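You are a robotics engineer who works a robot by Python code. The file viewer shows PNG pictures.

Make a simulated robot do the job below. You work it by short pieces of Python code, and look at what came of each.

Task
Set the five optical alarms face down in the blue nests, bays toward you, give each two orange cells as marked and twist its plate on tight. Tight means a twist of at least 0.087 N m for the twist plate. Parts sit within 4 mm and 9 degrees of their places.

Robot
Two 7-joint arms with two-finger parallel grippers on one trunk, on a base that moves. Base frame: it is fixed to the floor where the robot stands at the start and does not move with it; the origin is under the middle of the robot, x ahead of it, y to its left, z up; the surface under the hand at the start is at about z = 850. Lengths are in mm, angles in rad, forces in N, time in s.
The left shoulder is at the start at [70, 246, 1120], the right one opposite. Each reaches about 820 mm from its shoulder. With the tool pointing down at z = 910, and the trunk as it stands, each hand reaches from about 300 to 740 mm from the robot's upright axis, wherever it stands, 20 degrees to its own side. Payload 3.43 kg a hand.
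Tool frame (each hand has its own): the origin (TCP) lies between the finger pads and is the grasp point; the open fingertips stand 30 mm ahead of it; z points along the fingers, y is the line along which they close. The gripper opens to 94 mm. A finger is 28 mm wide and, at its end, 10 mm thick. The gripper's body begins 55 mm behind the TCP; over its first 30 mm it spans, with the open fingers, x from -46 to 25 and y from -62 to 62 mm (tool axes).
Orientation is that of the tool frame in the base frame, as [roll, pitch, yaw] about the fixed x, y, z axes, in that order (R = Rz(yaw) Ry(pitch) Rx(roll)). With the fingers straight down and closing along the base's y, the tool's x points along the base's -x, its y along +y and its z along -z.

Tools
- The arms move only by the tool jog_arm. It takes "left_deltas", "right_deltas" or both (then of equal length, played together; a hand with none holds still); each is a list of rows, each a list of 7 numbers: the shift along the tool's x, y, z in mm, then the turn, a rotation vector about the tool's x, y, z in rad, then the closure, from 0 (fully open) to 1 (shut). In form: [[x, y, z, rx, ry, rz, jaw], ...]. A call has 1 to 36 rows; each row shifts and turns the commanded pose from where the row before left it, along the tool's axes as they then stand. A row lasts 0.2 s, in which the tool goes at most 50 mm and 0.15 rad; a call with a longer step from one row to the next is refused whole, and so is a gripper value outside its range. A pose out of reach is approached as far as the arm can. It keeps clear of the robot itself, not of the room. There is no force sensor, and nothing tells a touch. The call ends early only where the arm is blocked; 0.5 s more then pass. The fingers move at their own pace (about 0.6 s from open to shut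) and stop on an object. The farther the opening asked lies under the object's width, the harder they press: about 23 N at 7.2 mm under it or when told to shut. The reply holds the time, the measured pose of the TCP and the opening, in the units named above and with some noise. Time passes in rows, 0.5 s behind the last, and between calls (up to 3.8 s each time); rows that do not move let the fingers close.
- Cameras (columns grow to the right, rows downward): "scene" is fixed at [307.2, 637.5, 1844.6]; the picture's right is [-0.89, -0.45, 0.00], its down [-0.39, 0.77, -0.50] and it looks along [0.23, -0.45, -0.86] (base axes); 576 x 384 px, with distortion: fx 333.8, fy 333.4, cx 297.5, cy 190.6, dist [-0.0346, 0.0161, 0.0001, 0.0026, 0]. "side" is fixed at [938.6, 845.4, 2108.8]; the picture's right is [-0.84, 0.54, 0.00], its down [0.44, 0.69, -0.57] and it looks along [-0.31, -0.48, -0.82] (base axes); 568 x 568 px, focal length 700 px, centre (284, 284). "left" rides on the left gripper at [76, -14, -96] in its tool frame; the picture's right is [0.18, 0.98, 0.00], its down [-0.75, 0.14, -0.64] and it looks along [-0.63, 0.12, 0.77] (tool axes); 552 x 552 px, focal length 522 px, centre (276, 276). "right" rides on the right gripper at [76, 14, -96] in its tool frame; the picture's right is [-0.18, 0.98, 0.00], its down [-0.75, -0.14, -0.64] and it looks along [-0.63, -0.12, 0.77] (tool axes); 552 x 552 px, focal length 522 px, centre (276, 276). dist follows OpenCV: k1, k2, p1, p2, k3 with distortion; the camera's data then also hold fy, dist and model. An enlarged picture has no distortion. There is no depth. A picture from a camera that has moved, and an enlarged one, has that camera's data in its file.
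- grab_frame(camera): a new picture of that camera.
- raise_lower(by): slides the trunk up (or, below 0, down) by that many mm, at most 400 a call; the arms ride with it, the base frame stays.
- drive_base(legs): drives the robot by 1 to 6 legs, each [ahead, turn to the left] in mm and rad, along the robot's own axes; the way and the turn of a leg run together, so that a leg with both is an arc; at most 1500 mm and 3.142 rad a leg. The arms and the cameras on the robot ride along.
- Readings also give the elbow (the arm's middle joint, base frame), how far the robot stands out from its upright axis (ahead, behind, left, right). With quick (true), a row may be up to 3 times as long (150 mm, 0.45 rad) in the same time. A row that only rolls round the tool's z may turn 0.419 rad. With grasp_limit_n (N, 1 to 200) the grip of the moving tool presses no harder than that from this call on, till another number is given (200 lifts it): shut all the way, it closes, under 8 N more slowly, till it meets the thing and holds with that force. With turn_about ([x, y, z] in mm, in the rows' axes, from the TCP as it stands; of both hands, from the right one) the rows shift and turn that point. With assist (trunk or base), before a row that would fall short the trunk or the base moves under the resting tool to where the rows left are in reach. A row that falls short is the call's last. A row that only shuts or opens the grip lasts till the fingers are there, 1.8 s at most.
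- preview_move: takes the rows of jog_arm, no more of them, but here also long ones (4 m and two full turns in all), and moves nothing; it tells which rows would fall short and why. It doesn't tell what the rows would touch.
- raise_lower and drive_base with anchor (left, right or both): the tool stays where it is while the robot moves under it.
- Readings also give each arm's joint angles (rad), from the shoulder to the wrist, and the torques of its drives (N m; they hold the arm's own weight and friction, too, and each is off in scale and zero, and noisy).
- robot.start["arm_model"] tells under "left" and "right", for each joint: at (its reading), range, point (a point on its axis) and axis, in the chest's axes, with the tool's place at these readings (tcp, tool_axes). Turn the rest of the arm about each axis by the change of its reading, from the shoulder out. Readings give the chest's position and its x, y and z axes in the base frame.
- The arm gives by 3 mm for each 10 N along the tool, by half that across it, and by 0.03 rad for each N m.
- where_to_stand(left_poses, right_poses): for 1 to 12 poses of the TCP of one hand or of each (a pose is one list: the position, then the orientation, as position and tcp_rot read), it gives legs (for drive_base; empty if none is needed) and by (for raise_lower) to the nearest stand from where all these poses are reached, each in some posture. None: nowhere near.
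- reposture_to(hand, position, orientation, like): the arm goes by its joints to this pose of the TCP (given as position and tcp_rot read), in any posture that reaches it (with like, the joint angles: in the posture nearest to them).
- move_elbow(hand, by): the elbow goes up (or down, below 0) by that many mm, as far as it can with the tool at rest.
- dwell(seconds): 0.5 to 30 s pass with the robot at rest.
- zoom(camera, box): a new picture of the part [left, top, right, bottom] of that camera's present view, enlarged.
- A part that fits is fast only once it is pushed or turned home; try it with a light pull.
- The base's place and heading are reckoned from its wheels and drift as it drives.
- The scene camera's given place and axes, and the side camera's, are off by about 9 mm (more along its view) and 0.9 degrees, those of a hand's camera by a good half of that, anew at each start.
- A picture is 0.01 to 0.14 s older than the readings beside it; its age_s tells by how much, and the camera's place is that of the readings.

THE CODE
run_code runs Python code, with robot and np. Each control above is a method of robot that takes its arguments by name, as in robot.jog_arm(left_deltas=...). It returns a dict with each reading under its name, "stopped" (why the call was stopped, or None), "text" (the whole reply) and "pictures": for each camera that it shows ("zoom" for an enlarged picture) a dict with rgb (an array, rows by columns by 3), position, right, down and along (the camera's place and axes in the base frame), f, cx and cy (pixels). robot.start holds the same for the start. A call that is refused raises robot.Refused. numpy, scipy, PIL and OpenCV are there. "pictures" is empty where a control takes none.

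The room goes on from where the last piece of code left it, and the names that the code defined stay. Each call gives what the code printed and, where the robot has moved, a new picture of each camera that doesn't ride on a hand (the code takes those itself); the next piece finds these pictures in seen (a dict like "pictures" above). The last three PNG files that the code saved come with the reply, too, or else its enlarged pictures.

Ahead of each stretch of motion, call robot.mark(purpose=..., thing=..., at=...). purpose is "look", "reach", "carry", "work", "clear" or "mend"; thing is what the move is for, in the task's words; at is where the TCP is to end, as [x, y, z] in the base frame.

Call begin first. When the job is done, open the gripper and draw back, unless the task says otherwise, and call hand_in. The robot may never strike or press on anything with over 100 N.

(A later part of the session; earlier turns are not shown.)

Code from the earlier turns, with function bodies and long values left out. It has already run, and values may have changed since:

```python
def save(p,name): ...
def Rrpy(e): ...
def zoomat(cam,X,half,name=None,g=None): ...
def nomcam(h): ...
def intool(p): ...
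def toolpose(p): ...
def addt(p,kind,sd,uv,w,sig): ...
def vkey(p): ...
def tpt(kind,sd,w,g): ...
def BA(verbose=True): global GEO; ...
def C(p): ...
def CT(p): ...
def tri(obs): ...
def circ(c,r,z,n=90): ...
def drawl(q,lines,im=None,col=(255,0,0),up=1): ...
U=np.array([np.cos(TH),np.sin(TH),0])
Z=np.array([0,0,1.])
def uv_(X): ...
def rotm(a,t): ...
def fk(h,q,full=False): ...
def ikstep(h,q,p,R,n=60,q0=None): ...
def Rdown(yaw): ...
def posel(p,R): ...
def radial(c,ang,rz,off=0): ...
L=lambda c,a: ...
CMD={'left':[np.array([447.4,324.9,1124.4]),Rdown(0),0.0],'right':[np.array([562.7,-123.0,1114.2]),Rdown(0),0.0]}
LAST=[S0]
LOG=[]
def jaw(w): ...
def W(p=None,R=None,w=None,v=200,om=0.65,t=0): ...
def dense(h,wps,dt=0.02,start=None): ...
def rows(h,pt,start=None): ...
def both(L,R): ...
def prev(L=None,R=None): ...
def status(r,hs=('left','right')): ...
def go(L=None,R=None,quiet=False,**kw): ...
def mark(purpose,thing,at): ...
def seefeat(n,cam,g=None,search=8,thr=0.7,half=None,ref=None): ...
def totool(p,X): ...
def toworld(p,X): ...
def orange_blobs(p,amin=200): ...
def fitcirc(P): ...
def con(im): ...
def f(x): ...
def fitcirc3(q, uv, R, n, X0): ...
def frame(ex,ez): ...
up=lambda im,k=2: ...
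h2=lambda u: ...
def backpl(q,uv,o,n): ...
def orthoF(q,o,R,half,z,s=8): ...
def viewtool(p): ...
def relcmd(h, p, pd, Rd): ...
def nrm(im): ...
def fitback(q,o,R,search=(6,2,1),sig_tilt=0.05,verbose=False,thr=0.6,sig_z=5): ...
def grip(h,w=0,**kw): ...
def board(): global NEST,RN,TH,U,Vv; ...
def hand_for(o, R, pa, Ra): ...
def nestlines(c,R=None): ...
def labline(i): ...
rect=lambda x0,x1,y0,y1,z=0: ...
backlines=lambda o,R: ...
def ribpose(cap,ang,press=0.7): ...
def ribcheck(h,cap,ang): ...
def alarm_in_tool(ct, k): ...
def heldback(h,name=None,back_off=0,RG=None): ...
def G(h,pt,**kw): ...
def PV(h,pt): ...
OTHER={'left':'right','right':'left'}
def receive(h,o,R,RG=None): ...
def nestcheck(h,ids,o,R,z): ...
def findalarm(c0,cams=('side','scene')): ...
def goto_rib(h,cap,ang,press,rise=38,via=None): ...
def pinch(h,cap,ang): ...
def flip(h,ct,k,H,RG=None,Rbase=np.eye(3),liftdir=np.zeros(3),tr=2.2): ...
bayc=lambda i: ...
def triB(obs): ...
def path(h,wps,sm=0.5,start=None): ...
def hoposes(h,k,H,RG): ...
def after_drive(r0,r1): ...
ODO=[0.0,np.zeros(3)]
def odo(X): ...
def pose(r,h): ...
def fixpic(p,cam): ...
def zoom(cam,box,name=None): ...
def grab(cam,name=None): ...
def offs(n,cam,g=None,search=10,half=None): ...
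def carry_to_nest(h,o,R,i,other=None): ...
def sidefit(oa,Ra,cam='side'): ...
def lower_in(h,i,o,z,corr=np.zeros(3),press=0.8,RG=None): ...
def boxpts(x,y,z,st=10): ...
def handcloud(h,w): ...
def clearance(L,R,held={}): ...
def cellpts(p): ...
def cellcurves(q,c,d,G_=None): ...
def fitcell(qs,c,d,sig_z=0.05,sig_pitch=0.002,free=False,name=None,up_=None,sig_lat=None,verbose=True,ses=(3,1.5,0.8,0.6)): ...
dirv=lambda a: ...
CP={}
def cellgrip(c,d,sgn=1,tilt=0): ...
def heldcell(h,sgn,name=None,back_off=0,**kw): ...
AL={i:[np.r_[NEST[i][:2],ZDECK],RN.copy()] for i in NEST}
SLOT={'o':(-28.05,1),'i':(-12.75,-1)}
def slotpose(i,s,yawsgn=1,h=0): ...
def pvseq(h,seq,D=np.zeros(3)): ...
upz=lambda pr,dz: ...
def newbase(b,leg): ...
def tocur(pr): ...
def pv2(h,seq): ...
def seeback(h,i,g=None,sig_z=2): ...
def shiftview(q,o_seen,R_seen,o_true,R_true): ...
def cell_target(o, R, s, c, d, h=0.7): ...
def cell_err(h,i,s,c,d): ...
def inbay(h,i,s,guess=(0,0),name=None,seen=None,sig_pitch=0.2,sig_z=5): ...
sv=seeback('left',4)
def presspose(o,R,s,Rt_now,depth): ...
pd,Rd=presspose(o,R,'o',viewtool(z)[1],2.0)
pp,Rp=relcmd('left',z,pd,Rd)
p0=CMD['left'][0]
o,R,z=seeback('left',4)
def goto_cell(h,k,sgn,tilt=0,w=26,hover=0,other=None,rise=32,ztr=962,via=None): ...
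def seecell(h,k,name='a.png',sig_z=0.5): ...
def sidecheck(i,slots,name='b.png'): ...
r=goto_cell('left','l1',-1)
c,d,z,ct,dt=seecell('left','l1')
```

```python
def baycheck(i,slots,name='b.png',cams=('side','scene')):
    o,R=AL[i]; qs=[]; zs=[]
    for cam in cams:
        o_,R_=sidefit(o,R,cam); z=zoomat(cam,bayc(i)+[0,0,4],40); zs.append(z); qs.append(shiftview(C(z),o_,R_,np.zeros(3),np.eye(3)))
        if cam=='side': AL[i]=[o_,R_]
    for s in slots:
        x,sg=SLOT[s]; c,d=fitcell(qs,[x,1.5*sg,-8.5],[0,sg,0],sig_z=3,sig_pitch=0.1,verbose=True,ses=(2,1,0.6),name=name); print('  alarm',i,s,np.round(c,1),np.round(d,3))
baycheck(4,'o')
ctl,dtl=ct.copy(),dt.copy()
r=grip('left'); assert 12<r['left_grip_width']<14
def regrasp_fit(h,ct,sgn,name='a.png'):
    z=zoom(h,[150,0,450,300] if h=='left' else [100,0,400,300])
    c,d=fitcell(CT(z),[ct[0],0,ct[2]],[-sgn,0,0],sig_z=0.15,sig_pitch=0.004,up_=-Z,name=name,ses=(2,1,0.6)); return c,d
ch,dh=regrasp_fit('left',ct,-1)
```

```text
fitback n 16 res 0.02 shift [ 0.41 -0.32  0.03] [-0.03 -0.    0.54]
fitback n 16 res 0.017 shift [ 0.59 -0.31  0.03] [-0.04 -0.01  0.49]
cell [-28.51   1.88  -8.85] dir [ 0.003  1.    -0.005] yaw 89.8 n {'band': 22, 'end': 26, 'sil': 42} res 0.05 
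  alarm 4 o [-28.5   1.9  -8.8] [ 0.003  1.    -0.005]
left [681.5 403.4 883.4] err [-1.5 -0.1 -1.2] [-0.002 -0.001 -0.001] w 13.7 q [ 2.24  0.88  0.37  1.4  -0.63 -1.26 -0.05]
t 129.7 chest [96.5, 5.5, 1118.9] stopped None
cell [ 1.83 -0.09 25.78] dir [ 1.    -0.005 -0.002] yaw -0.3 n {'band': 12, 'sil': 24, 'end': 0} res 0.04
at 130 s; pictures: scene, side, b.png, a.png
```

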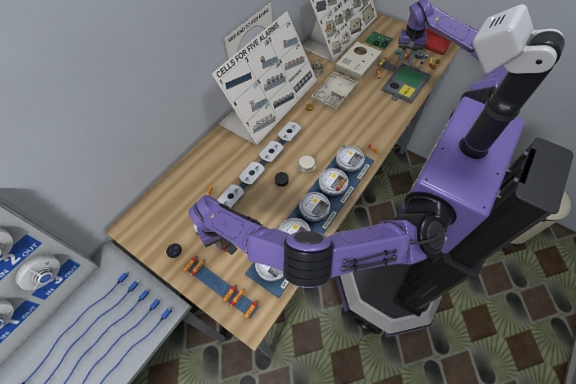

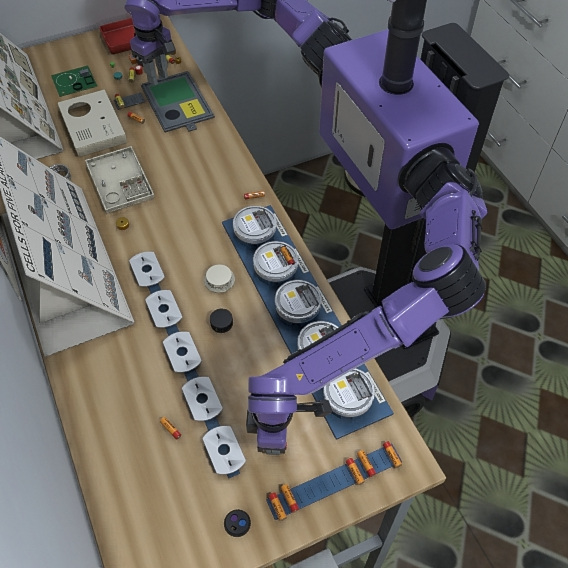

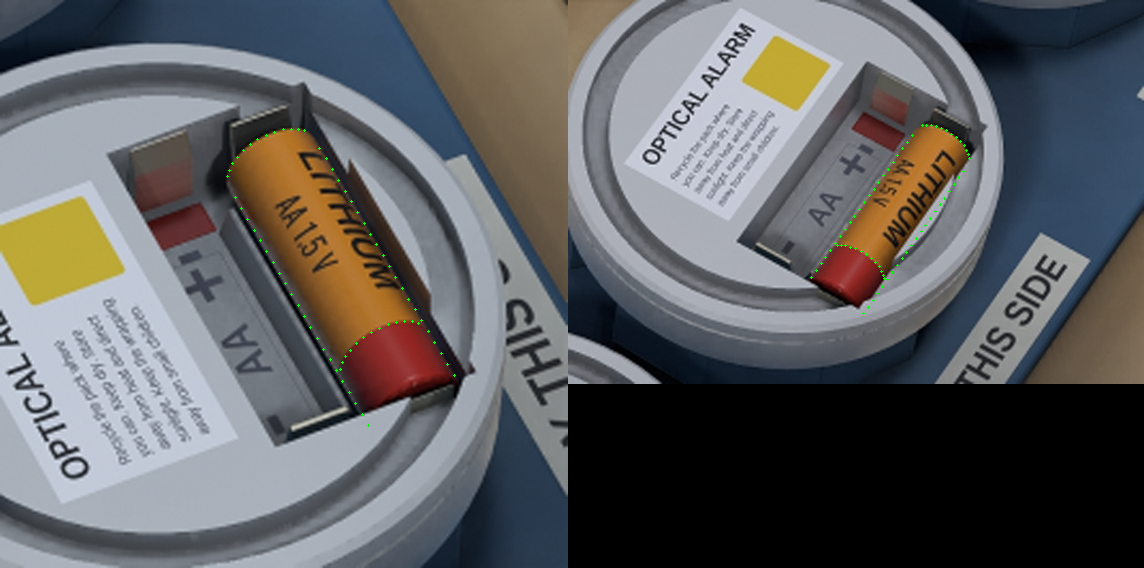

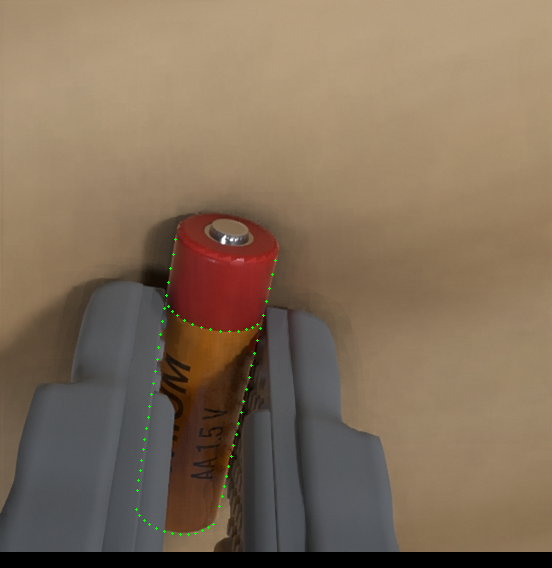

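```python
AIM=1.6
def cell_target(o,R,s,c,d,h=0.7):
    x,sg=SLOT[s]; dd=R[:,1]*sg; sx=np.sign(d[0]); Rt=frame(dd*sx,-R[:,2])@rotm(Z,-np.arctan2(d[1]*sx,d[0]*sx))
    return o+R@[x,AIM*sg,30+h-c[2]]-Rt@c,Rt
def carry_cell(h,i,s,c,d,other=None,via=None,ztr=962):
    pd,Rd=cell_target(*AL[i],s,c,d); p0,R0,_=CMD[h]; p1=p0-R0[:,2]*22; pu=pd+[0,0,34]
    dv_=pu-p1; p2=p1+dv_*min(0.3,40/np.linalg.norm(dv_[:2])); p2[2]=ztr
    pts={h:path(h,[W(p1,v=80),W(p2,v=190)]+(via or [])+[W(pu,Rd,v=240,om=0.7),W(pd+[0,0,11],v=90)],sm=0.4),OTHER[h]:other}
    assert prev(pts['left'],pts['right']).startswith('every'); mark('carry','orange cell',pd); r=go(pts['left'],pts['right']); assert r[h+'_grip_width']>11.5
def cell_err(h,i,s,c,d):
    o,R,z=seeback(h,i); cw=(toworld(z,c)-o)@R; dw=(viewtool(z)[1]@d)@R; tip=(toworld(z,[0,0,30])-o)@R
    x,sg=SLOT[s]; e=cw-[x,AIM*sg,0]; print('cell off slot',np.round(e,2),'dir',np.round(dw,3),'tips above deck',round(tip[2],2)); return e,tip[2],o,R,z
def insert_cell(h,i,s,c,d):
    c2,d2=regrasp_fit(h,c,-np.sign(d[0]),None); assert abs(c2[0]-c[0])<0.8
    e,th_,o,R,z=cell_err(h,i,s,c,d)
    pc,Rc=relcmd(h,z,*cell_target(o,R,s,c,d)); p0=CMD[h][0]
    G(h,path(h,[W(np.r_[pc[:2],pc[2]+6],Rc,v=40),W(pc,v=35)],sm=0.3))
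    e,th_,o,R,z=cell_err(h,i,s,c,d)
    if abs(e[0])>1.2 or abs(e[1])>0.9 or th_>2.2:
        pc,Rc=relcmd(h,z,*cell_target(o,R,s,c,d)); G(h,path(h,[W(pc,Rc,v=20)],sm=0.2)); e,th_,o,R,z=cell_err(h,i,s,c,d)
        assert abs(e[0])<1.2 and abs(e[1])<1.0
    grip(h,20,quiet=True)
    sv=seeback(h,i); cb,db=inbay(h,i,s,(-4,0.1),'a.png',sv)
    assert cb[2]<1.5 and abs(cb[0]-SLOT[s][0])<3 and abs(db[0])<0.12
    return sv
def press_cell(h,i,s,sv):
    o,R,z=sv; pp,Rp=relcmd(h,z,*presspose(o,R,s,viewtool(z)[1],2.0)); p0,R0,_=CMD[h]; p1=p0+[0,0,13]
    mark('work','orange cell',pp)
    a=path(h,[W(p1,v=60)],sm=0.2)+[[p1,R0,1.0]]
    G(h,a,quiet=True); r=G(h,path(h,[W(pp+[0,0,13],Rp,v=50),W(pp-[0,0,1.6],v=28)],sm=0.3))
    o,R,z=seeback(h,i); t=(toworld(z,[0,0,30])-o)@R; print('tips',np.round(t,2)); zoom(h,[130,50,430,350],'b.png'); return t
ch[0]=2.0
carry_cell('left',4,'i',ch,dh); sv=insert_cell('left',4,'i',ch,dh); t=press_cell('left',4,'i',sv)
```

```text
rows 22 every row is in reach
left [452.4  56.2 937.6] err [ 0.2 -0.4 -1.9] [ 0.002  0.001 -0.   ] w 13.7 q [ 2.87 -0.11  0.52  2.26  0.1  -0.69  2.32]
t 134.5 chest [96.5, 5.1, 1119.0] stopped None
cell [ 1.8  -0.18 25.81] dir [ 1.     0.002 -0.004] yaw 0.1 n {'band': 12, 'sil': 16, 'end': 5} res 0.04 
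fitback n 12 res 0.016 shift [-0.57  0.1   0.37] [0.  0.  0.1]
cell off slot [ 0.97 -1.06 15.16] dir [-0.001 -1.    -0.001] tips above deck 10.94
left [449.7  56.9 927.9] err [-1.7 -0.9 -1.3] [ 0.002  0.002 -0.001] w 13.7 q [ 2.85 -0.12  0.51  2.27  0.09 -0.65  2.3 ]
t 135.4 chest [96.6, 5.3, 1119.0] stopped None
fitback n 11 res 0.017 shift [ 0.13  1.58 -0.81] [-0.05  0.11  0.05]
cell off slot [-0.6  -0.29  4.35] dir [-0.001 -1.     0.   ] tips above deck 0.13
fitback n 11 res 0.023 shift [ 0.18  1.53 -0.76] [0.03 0.03 0.04]
cell [450.55  55.98 895.8 ] dir [-0.127 -0.992  0.002] yaw -97.3 n {'band': 11, 'sil': 15, 'end': 11} res 0.03 
in bay [-14.59  -1.91  -1.24] [-0.01  -1.     0.003]
left [446.4  57.4 925.8] err [-1.6 -0.7  0.5] [ 0.003  0.002 -0.004] w 0.0 q [ 2.85 -0.13  0.52  2.28  0.1  -0.64  2.3 ]
t 138.6 chest [95.3, 3.4, 1120.6] stopped None
fitback n 15 res 0.014 shift [ 1.14  0.49 -1.03] [-0.08  0.06 -0.27]
tips [-1.824e+01  1.000e-02 -1.660e+00]
at 139 s; pictures: scene, side, a.png, b.png
```

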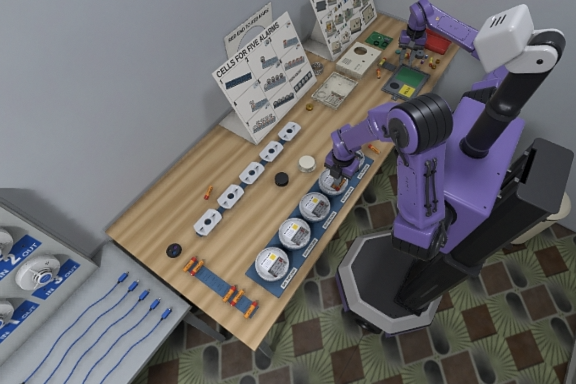

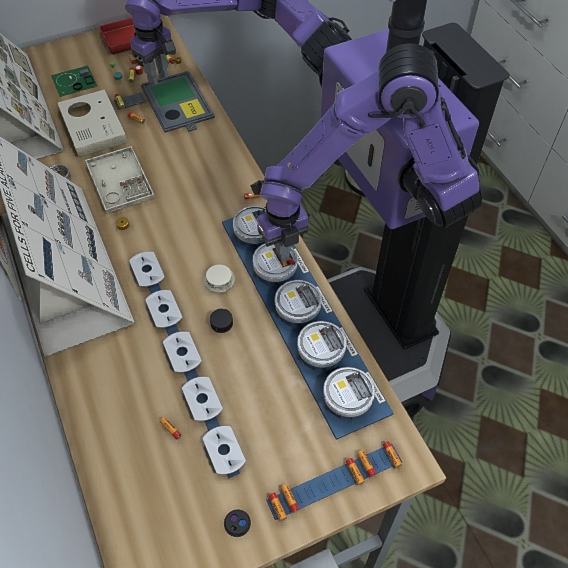

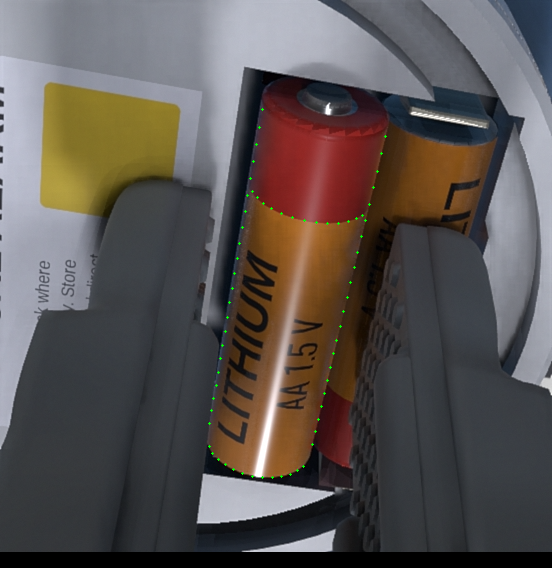

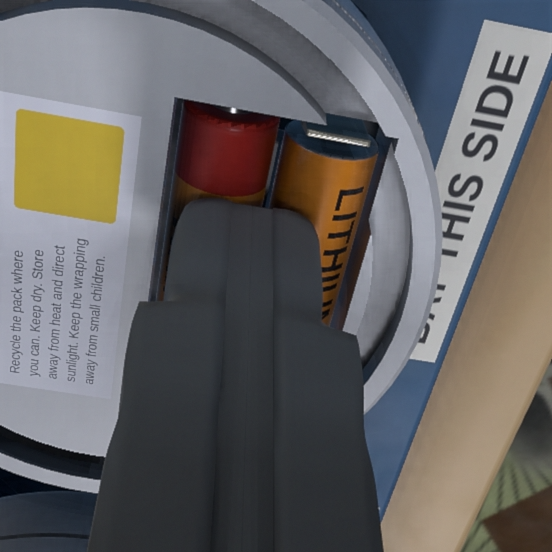

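```python
r=goto_cell('left','l2',1,tilt=8,w=25,hover=14)
c,d,z,ct,dt=seecell('left','l2'); baycheck(4,'oi')
```

```text
rows 14 every row is in reach
left [824.3 268.5 895.9] err [-2.1  0.1 -2.1] [0.002 0.    0.001] w 25.3 q [ 1.87  0.17  0.08  0.67  0.18 -1.26  2.16]
t 141.8 chest [97.0, 3.7, 1119.6] stopped None
cell [831.22 271.46 856.97] dir [-0.209  0.978 -0.003] yaw 102.1 n {'band': 12, 'sil': 44, 'end+': 12, 'end': 13} res 0.03 
in tool [-1.52 -0.97 39.25] [-1.     0.001  0.005]
fitback n 6 res 0.032 shift [ 1.26 -0.22 -0.02] [ 0.   -0.01 -0.58]
fitback n 5 res 0.03 shift [ 1.34 -0.14 -0.  ] [ 0.   -0.   -0.43]
cell [-28.05   2.25  -8.49] dir [ 0.015  1.    -0.006] yaw 89.1 n {'end': 10} res 0.01 
  alarm 4 o [-28.1   2.3  -8.5] [ 0.015  1.    -0.006]
cell [-12.7   -1.61  -7.93] dir [-0.031 -0.998 -0.049] yaw -91.8 n {'end+': 21} res 0.01 
  alarm 4 i [-12.7  -1.6  -7.9] [-0.031 -0.998 -0.049]
at 142 s; pictures: scene, side, a.png, b.png
```

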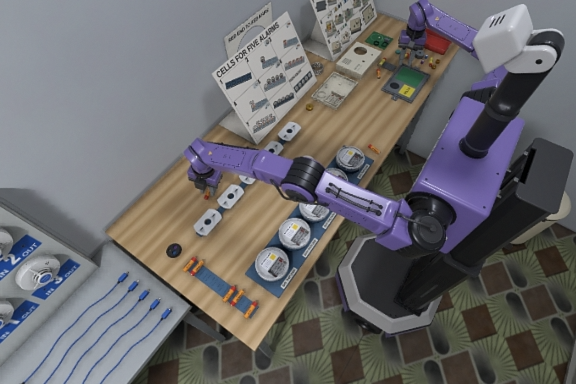

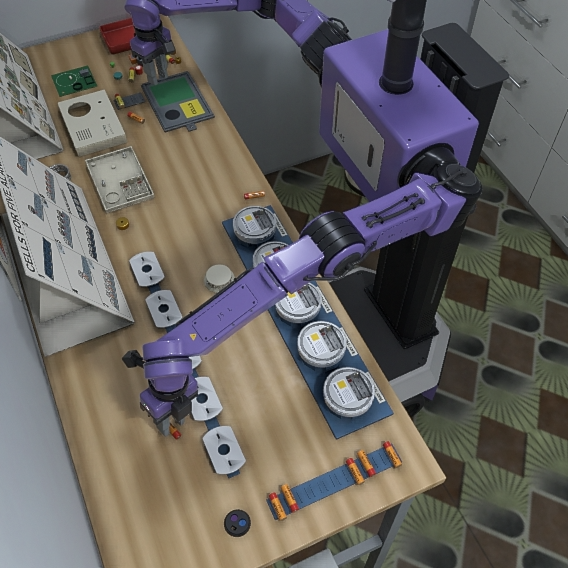

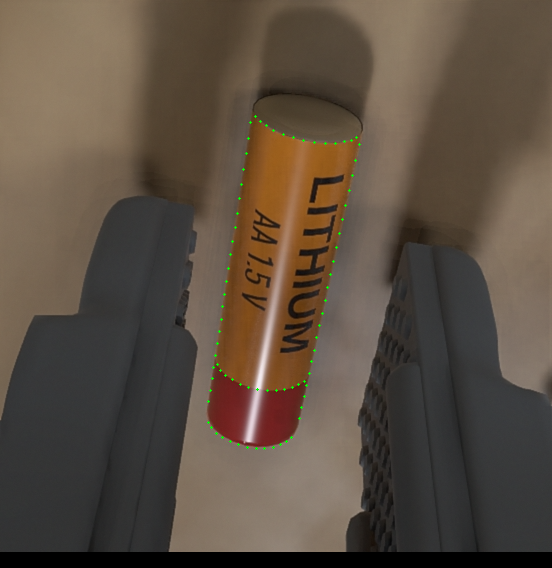

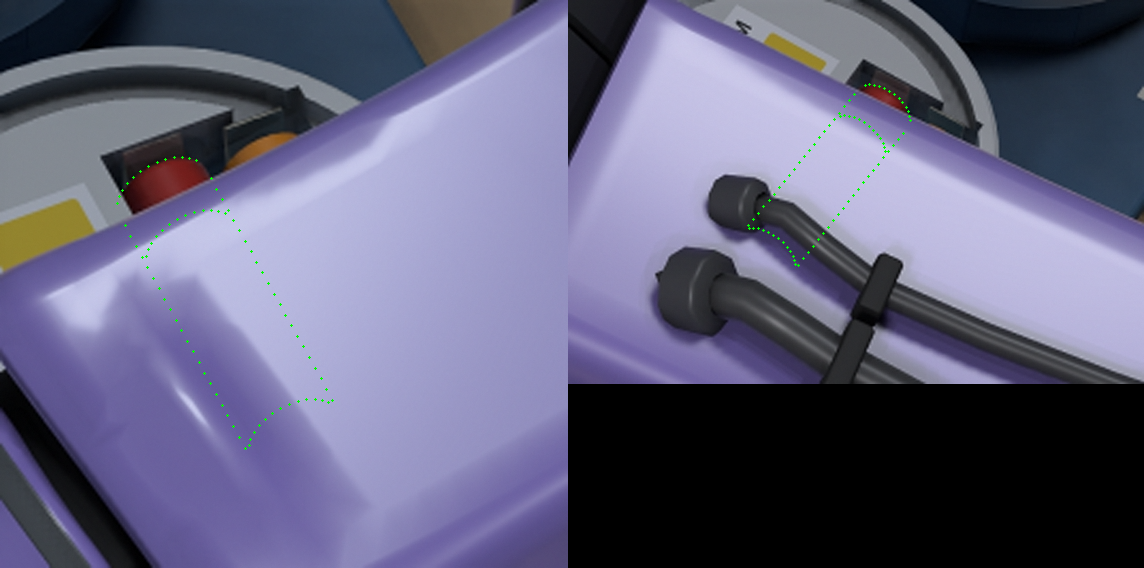

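```python
def take_cell(h,k,sgn,c,d,z,tilt=0):
    pc,Rc=relcmd(h,z,*cellgrip(c,d,sgn,tilt)); G(h,path(h,[W(pc+[0,0,0.3],Rc,v=45)],sm=0.3),quiet=True)
    return close_cell(h,k,sgn)
def close_cell(h,k,sgn):
    c,d,z,ct,dt=seecell(h,k,None); assert 24.5<ct[2]<28.4 and abs(ct[1])<3.5
    r=grip(h); assert 12<r[h+'_grip_width']<14.2
    ch,dh=regrasp_fit(h,ct,sgn,None); assert abs(ch[0]-ct[0])<1.2
    ch[0]=(ch[0]+ct[0])/2; return ch,dh
ch,dh=take_cell('left','l2',1,c,d,z,8)
carry_cell('left',3,'o',ch,dh); sv=insert_cell('left',3,'o',ch,dh); t=press_cell('left',3,'o',sv)
```

```text
cell [832.58 271.61 858.48] dir [-0.209  0.978 -0.002] yaw 102.0 n {'band': 12, 'sil': 44, 'end+': 12, 'end': 13} res 0.05 
in tool [-0.25  0.53 28.55] [-1.     0.001  0.004]
Traceback (most recent call last):
  File "code87", line 10, in <module>
    ch,dh=take_cell('left','l2',1,c,d,z,8)
          ~~~~~~~~~^^^^^^^^^^^^^^^^^^^^^^^
  File "code87", line 4, in take_cell
    return close_cell(h,k,sgn)
  File "code87", line 6, in close_cell
    c,d,z,ct,dt=seecell(h,k,None); assert 24.5<ct[2]<28.4 and abs(ct[1])<3.5
                                          ^^^^^^^^^^^^^^^^^^^^^^^^^^^^^^^^^^
AssertionError
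at 143 s; pictures: scene, side, 637_zoom.png
```

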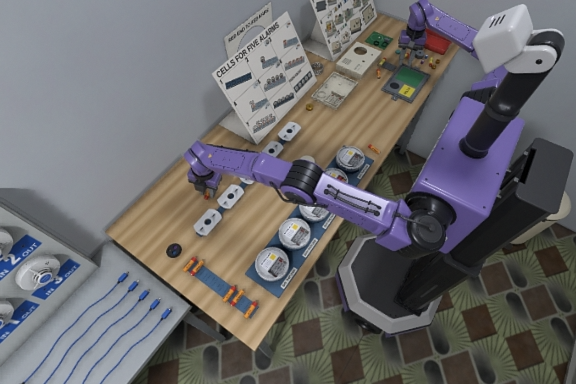

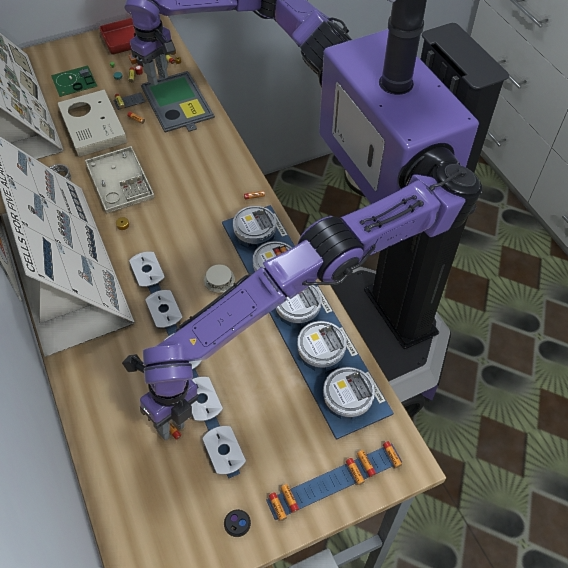

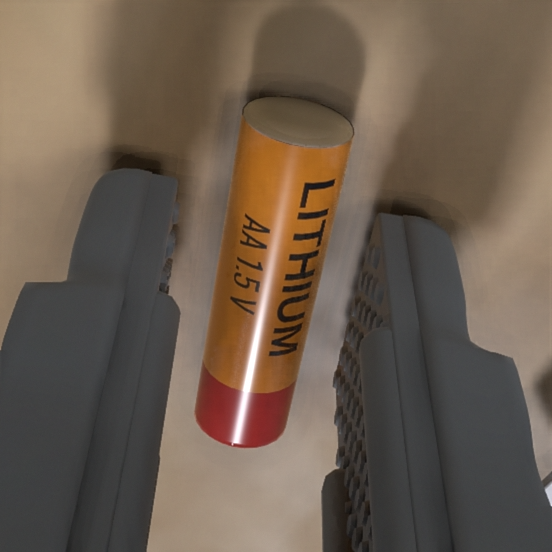

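```python
status(LAST[0],['left'])
r=go([[CMD['left'][0]+CMD['left'][1][:,2]*1.6,CMD['left'][1],CMD['left'][2]]])
ch,dh=close_cell('left','l2',1)
carry_cell('left',3,'o',ch,dh); sv=insert_cell('left',3,'o',ch,dh); t=press_cell('left',3,'o',sv)
```

```text
left [826.9 270.  885.6] err [-1.7 -0.5 -0.6] [0.004 0.004 0.001] w 25.3 q [ 1.83  0.17  0.08  0.62  0.19 -1.26  2.15]
t 142.8 chest [96.9, 3.8, 1119.6] stopped None
left [826.4 271.  883.1] err [-2.5  0.5 -1.6] [0.004 0.004 0.001] w 25.3 q [ 1.83  0.17  0.08  0.62  0.19 -1.26  2.15]
t 143.5 chest [96.9, 3.7, 1119.6] stopped None
cell [832.04 271.83 857.61] dir [-0.208  0.978 -0.003] yaw 102.0 n {'band': 11, 'end': 13, 'sil': 44, 'end+': 12} res 0.04 
in tool [-0.17  0.23 25.99] [-1.     0.001  0.005]
left [826.8 270.5 884.3] err [-2.1  0.  -0.4] [-0.005  0.001 -0.001] w 13.2 q [ 1.83  0.18  0.08  0.63  0.19 -1.25  2.14]
t 144.0 chest [96.9, 3.8, 1119.6] stopped None
cell [-3.600e-01 -1.000e-02  2.605e+01] dir [-1.     0.002  0.005] yaw 179.9 n {'band': 6, 'end': 13, 'sil': 28, 'end+': 6} res 0.05 
rows 14 every row is in reach
left [449.8 173.1 938.7] err [-2.7 -0.6 -0.8] [-0.002 -0.003  0.002] w 13.2 q [ 2.93  0.31  0.24  2.46 -0.43 -0.73  2.44]
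t 147.4 chest [96.6, 4.1, 1119.2] stopped None
cell [-0.42 -0.06 26.07] dir [-1.    -0.001 -0.   ] yaw -180.0 n {'band': 6, 'end': 11, 'sil': 14, 'end+': 7} res 0.03 
fitback n 15 res 0.021 shift [ 0.22  0.69 -0.06] [0.12 0.04 0.19]
cell off slot [-0.73 -1.   14.84] dir [ 0.001  1.    -0.008] tips above deck 10.89
left [450.6 172.6 929.1] err [-2.8 -2.  -0.2] [ 0.004 -0.006  0.003] w 13.2 q [ 2.89  0.29  0.24  2.45 -0.45 -0.7   2.43]
t 148.3 chest [96.5, 3.6, 1119.2] stopped None
fitback n 15 res 0.016 shift [-0.47  1.65 -0.74] [0.07 0.1  0.16]
cell off slot [ 0.95 -0.63  4.85] dir [-0.     1.     0.001] tips above deck 0.9
fitback n 14 res 0.024 shift [-1.13  0.86 -0.84] [0.01 0.1  0.26]
cell [451.41 176.78 891.16] dir [0.126 0.973 0.193] yaw 82.6 n {'band': 13, 'sil': 22, 'end+': 11, 'end': 11} res 0.04 
in bay [-28.38   3.48  -5.81] [0.003 0.981 0.192]
left [454.5 172.6 924.2] err [-2.4 -0.5 -0.9] [-0.003 -0.005 -0.002] w 0.0 q [ 2.87  0.29  0.23  2.44 -0.48 -0.67  2.44]
t 151.4 chest [96.4, 4.1, 1120.0] stopped None
fitback n 17 res 0.02 shift [-0.44  0.66 -0.73] [0.12 0.08 0.49]
tips [-23.22   0.25  -1.45]
at 151 s; pictures: scene, side, a.png, b.png
```

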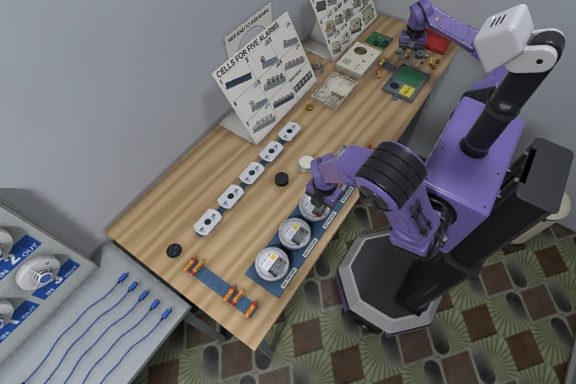

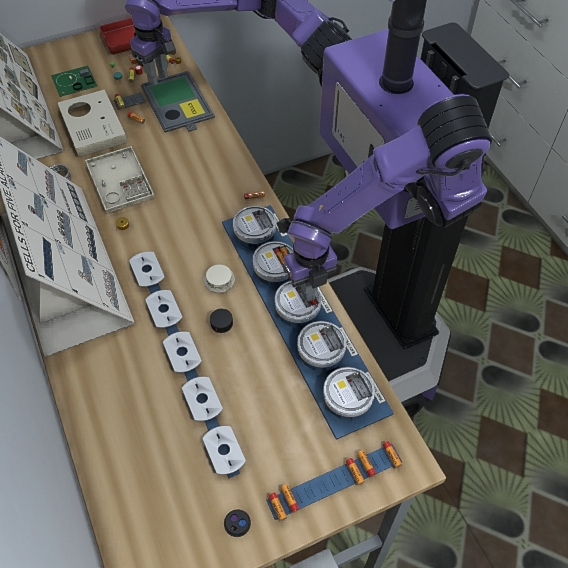

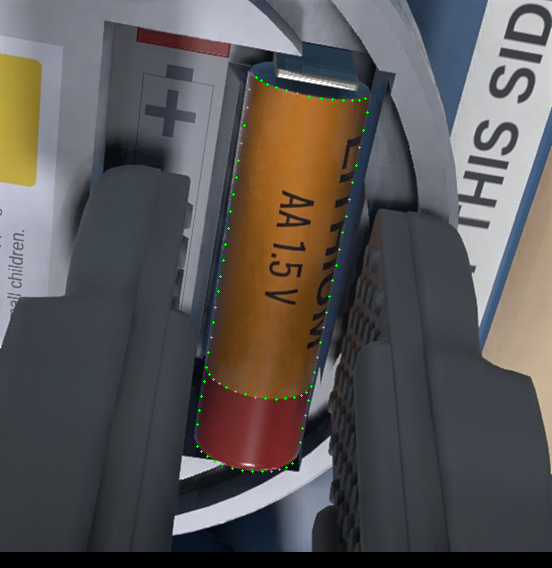

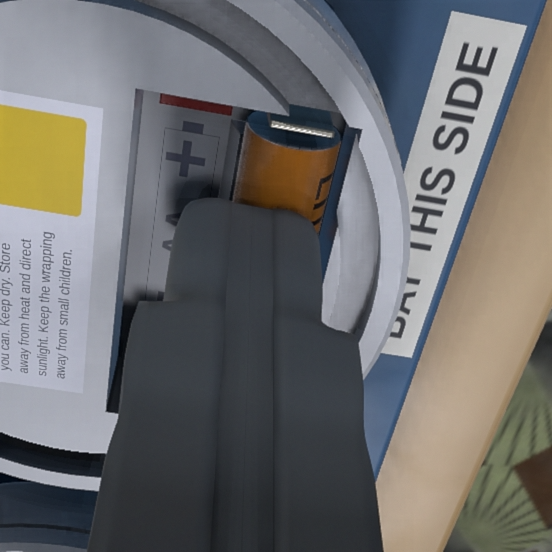

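```python
CMD['left'][0]=CMD['left'][0]+[-2.0,-0.3,-0.7]
dt=np.array([0.3,-1.2,0]); ODO[1]=ODO[1]+dt
for h in CMD: CMD[h][0]=CMD[h][0]+dt
r=goto_cell('left','r5',-1,w=19,hover=15)
c,d,z,ct,dt=seecell('left','r5'); baycheck(4,'oi','b.png'); baycheck(3,'o','c.png')
```

```text
rows 15 every row is in reach
left [737.1 505.8 902.6] err [-0.8  1.2 -1. ] [0.002 0.    0.001] w 18.7 q [ 1.96  0.7   0.26  0.71 -0.1  -1.47  1.58]
t 154.9 chest [96.9, 5.5, 1117.7] stopped None
cell [736.91 504.83 861.3 ] dir [-0.128 -0.992  0.001] yaw -97.4 n {'band': 11, 'end': 12, 'sil': 38} res 0.06 
in tool [ 1.56  1.36 41.27] [ 1.    -0.002 -0.003]
fitback n 17 res 0.024 shift [-0.1   0.16  0.03] [-0.02 -0.03  0.21]
fitback n 16 res 0.018 shift [ 0.13  0.04 -0.  ] [-0.01 -0.02  0.09]
cell [-28.32   2.07  -8.69] dir [ 0.005  1.    -0.002] yaw 89.7 n {'band': 24, 'end': 26, 'sil': 41} res 0.04 
  alarm 4 o [-28.3   2.1  -8.7] [ 0.005  1.    -0.002]
cell [-13.06  -1.32  -8.2 ] dir [-0.005 -1.     0.001] yaw -90.3 n {'band': 23, 'sil': 44, 'end+': 23, 'end': 20} res 0.05 
  alarm 4 i [-13.1  -1.3  -8.2] [-0.005 -1.     0.001]
fitback n 17 res 0.017 shift [-0.15 -0.4  -0.02] [ 0.01 -0.02  0.4 ]
fitback n 16 res 0.025 shift [ 0.07 -0.41  0.03] [-0.01  0.    0.28]
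cell [-27.85   2.06  -8.97] dir [ 0.001  1.    -0.008] yaw 89.9 n {'band': 21, 'end': 25, 'sil': 36} res 0.03 
  alarm 3 o [-27.8   2.1  -9. ] [ 0.001  1.    -0.008]
at 155 s; pictures: scene, side, a.png, b.png, c.png
```

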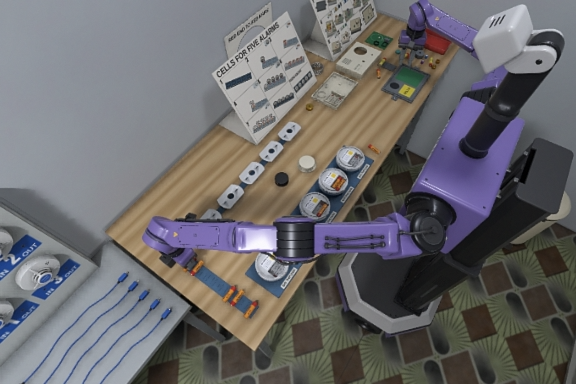

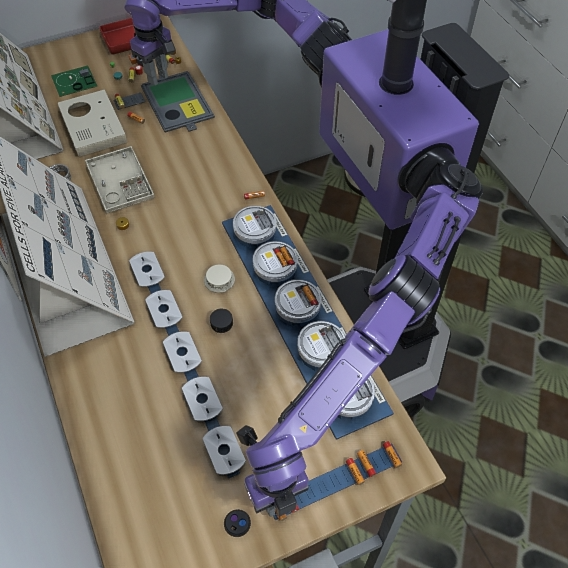

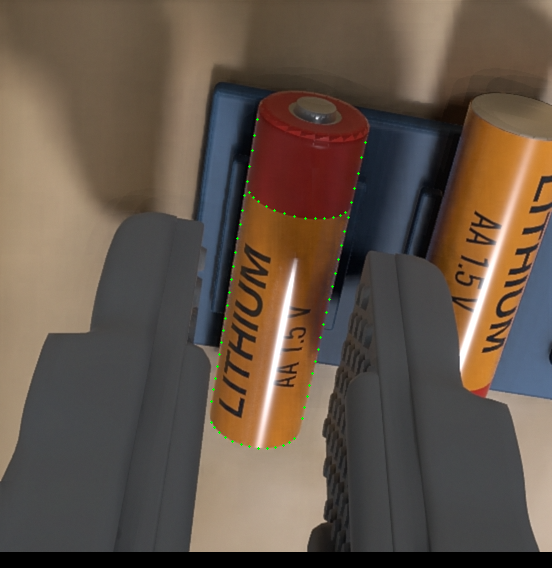

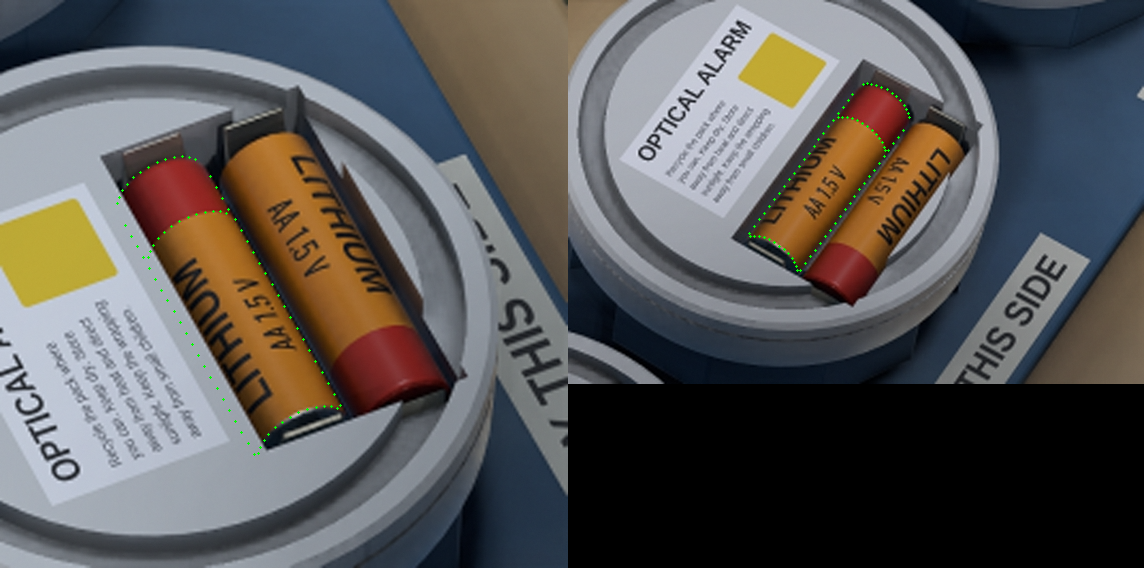

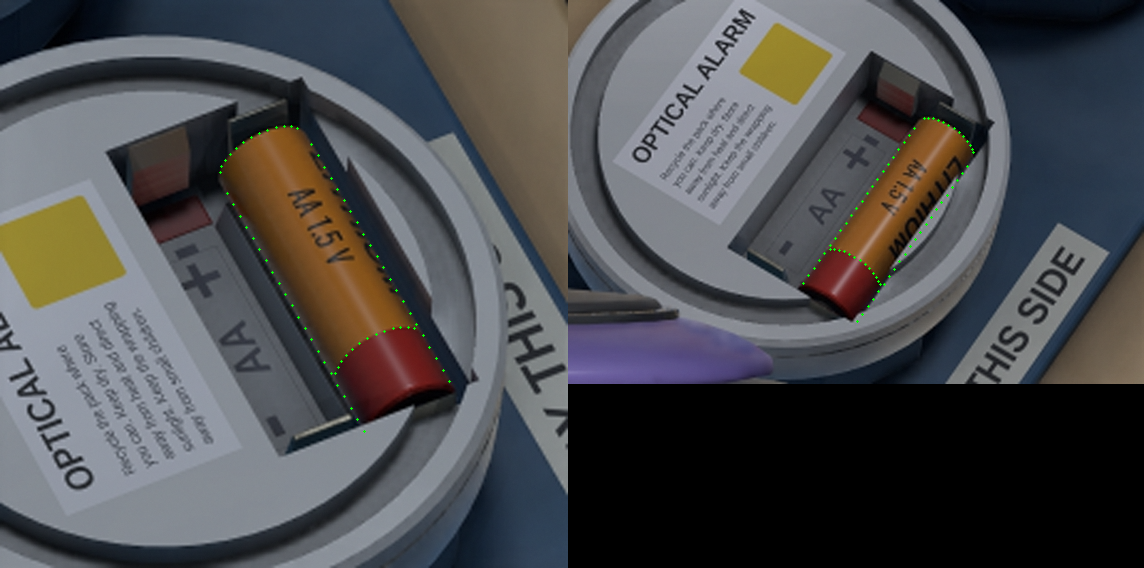

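```python
def take_cell(h,k,sgn,c,d,z,tilt=0,bias=np.zeros(3)):
    pc,Rc=relcmd(h,z,*cellgrip(c+bias,d,sgn,tilt)); G(h,path(h,[W(pc-[0,0,0.2],Rc,v=45)],sm=0.3),quiet=True)
    return close_cell(h,k,sgn)
ch,dh=take_cell('left','r5',-1,c,d,z,bias=1.0*U)
carry_cell('left',3,'i',ch,dh); sv=insert_cell('left',3,'i',ch,dh); t=press_cell('left',3,'i',sv)
```

```text
cell [737.55 505.1  861.72] dir [-0.128 -0.992  0.001] yaw -97.4 n {'band': 12, 'sil': 42, 'end': 12} res 0.06 
in tool [-0.21  2.23 26.96] [ 1.    -0.    -0.003]
left [737.6 503.2 887.5] err [ 0.3  0.  -1.6] [ 0.004 -0.    -0.001] w 13.3 q [ 1.93  0.7   0.26  0.72 -0.1  -1.43  1.57]
t 156.5 chest [96.7, 5.4, 1117.7] stopped None
cell [-0.35  0.03 26.93] dir [ 1.    -0.002 -0.003] yaw -0.1 n {'band': 12, 'sil': 22, 'end': 6} res 0.04 
rows 15 every row is in reach
left [468.6 168.8 937.8] err [ 1.5  0.7 -1.6] [0.004 0.001 0.003] w 13.3 q [ 2.87  0.3   0.26  2.39 -0.42 -0.76  2.44]
t 159.9 chest [97.1, 3.7, 1118.6] stopped None
cell [-0.36 -0.03 26.89] dir [1.    0.002 0.002] yaw 0.1 n {'band': 11, 'end': 5, 'sil': 13} res 0.04 
fitback n 11 res 0.018 shift [ 0.24 -0.22 -0.85] [ 0.04 -0.06  0.19]
cell off slot [ 3.18  0.29 13.3 ] dir [ 0.    -1.     0.002] tips above deck 10.23
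left [464.1 167.1 929.6] err [ 0.2 -1.1 -0.3] [0.005 0.003 0.003] w 13.3 q [ 2.86  0.29  0.25  2.4  -0.44 -0.72  2.44]
t 161.0 chest [96.9, 3.5, 1118.6] stopped None
fitback n 11 res 0.016 shift [ 0.72  0.01 -0.95] [-0.15  0.11  0.03]
cell off slot [-0.87  0.14  5.03] dir [ 0.001 -1.    -0.001] tips above deck 1.96
fitback n 12 res 0.021 shift [ 0.84 -0.12 -1.31] [-0.11 -0.03  0.12]
cell [467.71 168.64 891.17] dir [-0.134 -0.979  0.152] yaw -97.8 n {'band': 8, 'end': 11, 'sil': 28} res 0.04 
in bay [-13.03  -1.09  -5.26] [-0.014 -0.988  0.151]
left [460.4 170.  927. ] err [ 0.1 -0.1  2.7] [0.001 0.001 0.003] w 0.0 q [ 2.86  0.29  0.24  2.42 -0.46 -0.7   2.44]
t 164.2 chest [95.5, 3.8, 1118.4] stopped None
fitback n 15 res 0.012 shift [-0.67 -0.36 -0.06] [-0.07  0.14 -0.05]
tips [-17.95  -0.88  -1.54]
at 164 s; pictures: scene, side, a.png, b.png
```

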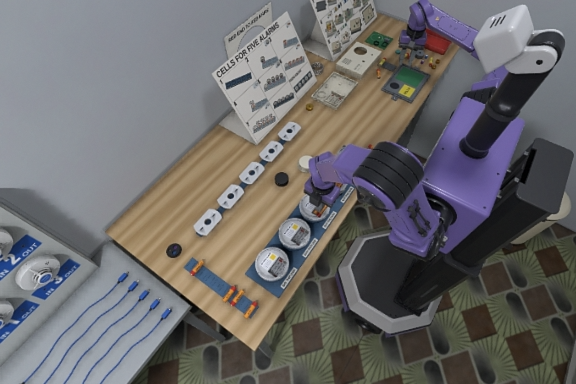

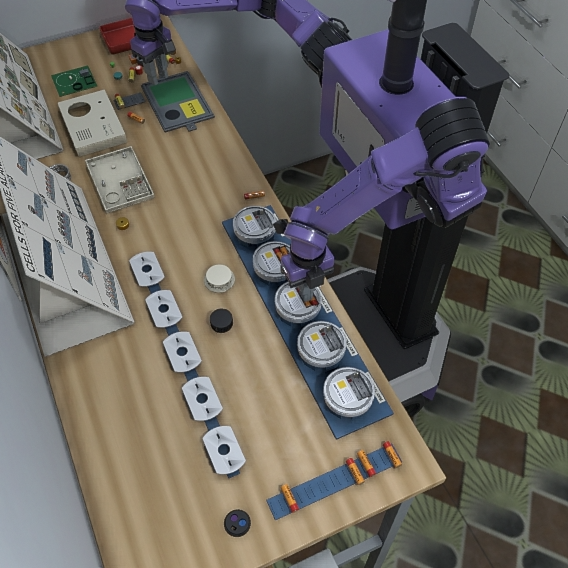

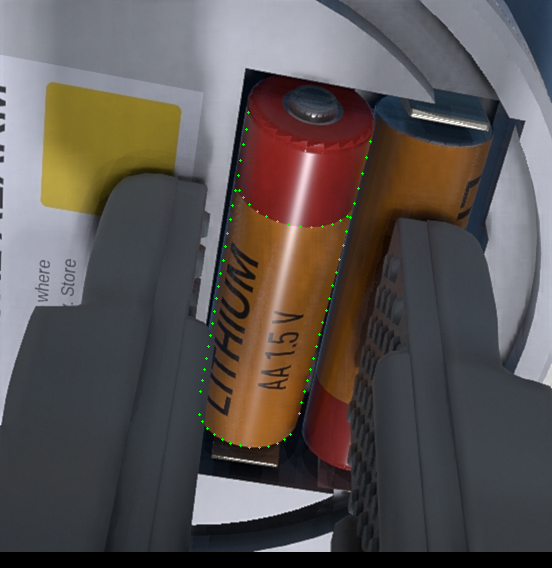

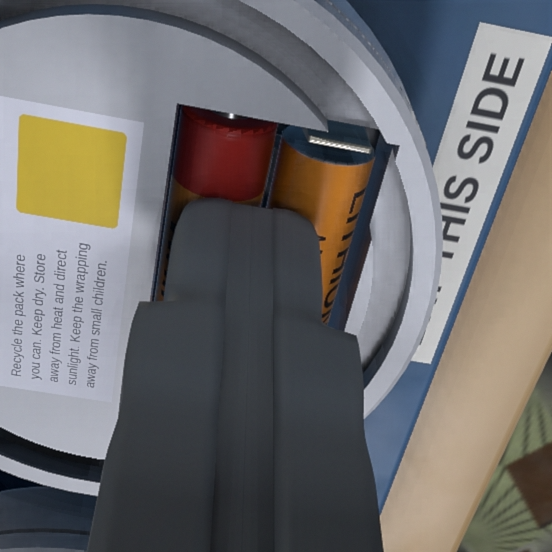

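```python
def refresh(k,cams=('side','scene')):
    old=CP[k][0]; CP[k]=fitcell([C(zoomat(c,CP[k][0],45)) for c in cams],*CP[k],sig_z=0.2); print(k,'moved',np.round(CP[k][0]-old,2))
refresh('r4',('side',))
r=goto_cell('left','r4',1,w=26)
baycheck(3,'oi','c.png')
ch,dh=close_cell('left','r4',1)
carry_cell('left',2,'o',ch,dh); sv=insert_cell('left',2,'o',ch,dh); t=press_cell('left',2,'o',sv)
```

```text
cell [711.68 504.97 861.84] dir [0.128 0.992 0.   ] yaw 82.7 n {'band': 12, 'end': 13, 'sil': 33} res 0.06 
r4 moved [-0.03  0.08  0.02]
rows 15 every row is in reach
left [713.  505.6 888.2] err [ 1.3  0.6 -0.6] [-0.002  0.001 -0.001] w 25.8 q [ 2.07  0.78  0.22  0.93 -0.23 -1.34  1.6 ]
t 167.6 chest [97.8, 5.3, 1119.4] stopped None
fitback n 17 res 0.021 shift [-0.02  0.32  0.  ] [-0.   -0.03 -0.23]
fitback n 16 res 0.015 shift [0.23 0.45 0.01] [-0.02 -0.01 -0.25]
cell [-27.76   2.12  -8.66] dir [ 0.003  1.    -0.003] yaw 89.8 n {'band': 23, 'end': 25, 'sil': 33} res 0.06 
  alarm 3 o [-27.8   2.1  -8.7] [ 0.003  1.    -0.003]
cell [-12.54  -1.15  -7.91] dir [-0.002 -1.     0.005] yaw -90.1 n {'band': 18, 'sil': 44, 'end+': 14, 'end': 20} res 0.09 
  alarm 3 i [-12.5  -1.1  -7.9] [-0.002 -1.     0.005]
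cell [709.69 504.36 861.24] dir [ 0.129  0.992 -0.001] yaw 82.6 n {'band': 11, 'end': 12, 'sil': 20, 'end+': 13} res 0.03 
in tool [ 1.22  2.67 26.61] [-1.    -0.001 -0.001]
left [713.3 505.5 888.1] err [ 1.6  0.5 -0.7] [-0.004  0.001 -0.001] w 13.2 q [ 2.07  0.77  0.22  0.93 -0.23 -1.34  1.6 ]
t 168.2 chest [98.0, 5.3, 1119.4] stopped None
cell [ 0.08  0.22 26.23] dir [-1.     0.004 -0.016] yaw 179.8 n {'band': 7, 'end': 12, 'sil': 24, 'end+': 8} res 0.05 
rows 13 every row is in reach
left [467.6 287.9 938. ] err [-0.5  0.9 -1.5] [-0.002 -0.001  0.003] w 13.2 q [ 2.93 -0.1  -0.3   2.42  0.48 -0.66  1.18]
t 171.3 chest [97.8, 5.0, 1119.0] stopped None
cell [ 0.5   0.23 25.92] dir [-1.    -0.    -0.017] yaw -180.0 n {'band': 6, 'end': 12, 'sil': 16, 'end+': 8} res 0.06 
fitback n 15 res 0.017 shift [-0.44 -0.1  -0.66] [-0.08  0.05  0.22]
cell off slot [ 0.63  1.29 14.74] dir [0.002 1.    0.014] tips above deck 10.97
left [468.  285.6 929. ] err [ 0.6 -0.2 -0.2] [ 0.001  0.002 -0.002] w 13.2 q [ 2.89 -0.1  -0.28  2.42  0.48 -0.62  1.17]
t 172.4 chest [97.8, 5.1, 1119.0] stopped None
fitback n 15 res 0.014 shift [-0.61  0.2  -0.13] [-0.04  0.1   0.04]
cell off slot [ 1.26 -0.94  4.82] dir [0.001 1.    0.023] tips above deck 1.05
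left [466.2 285.2 929.6] err [ 0.1 -1.9  0.7] [ 0.004  0.002 -0.001] w 13.2 q [ 2.9  -0.09 -0.29  2.42  0.48 -0.61  1.16]
t 173.1 chest [97.8, 5.3, 1119.0] stopped None
fitback n 15 res 0.016 shift [-1.    0.4  -0.03] [-0.03  0.03  0.01]
cell off slot [ 0.14 -0.53  4.67] dir [0.002 1.    0.015] tips above deck 0.9
fitback n 15 res 0.02 shift [-0.91  0.32  0.03] [-0.07 -0.01 -0.05]
cell [467.71 300.73 874.57] dir [ 0.126  0.97  -0.205] yaw 82.6 n {'band': 12, 'sil': 7, 'end+': 13} res 0.07 
in bay [-29.22  15.49 -23.24] [-0.006  0.979 -0.204]
left [471. 284. 937.] err [ 0.4 -1.1 12.6] [-0.002 -0.006  0.004] w 0.1 q [ 2.9  -0.1  -0.29  2.4   0.48 -0.65  1.18]
t 176.3 chest [94.5, 2.1, 1120.4] stopped None
fitback n 17 res 0.016 shift [-0.52  0.02 -0.39] [0.07 0.01 0.01]
tips [-22.78   0.73   9.69]
at 176 s; pictures: scene, side, c.png, a.png, b.png
```

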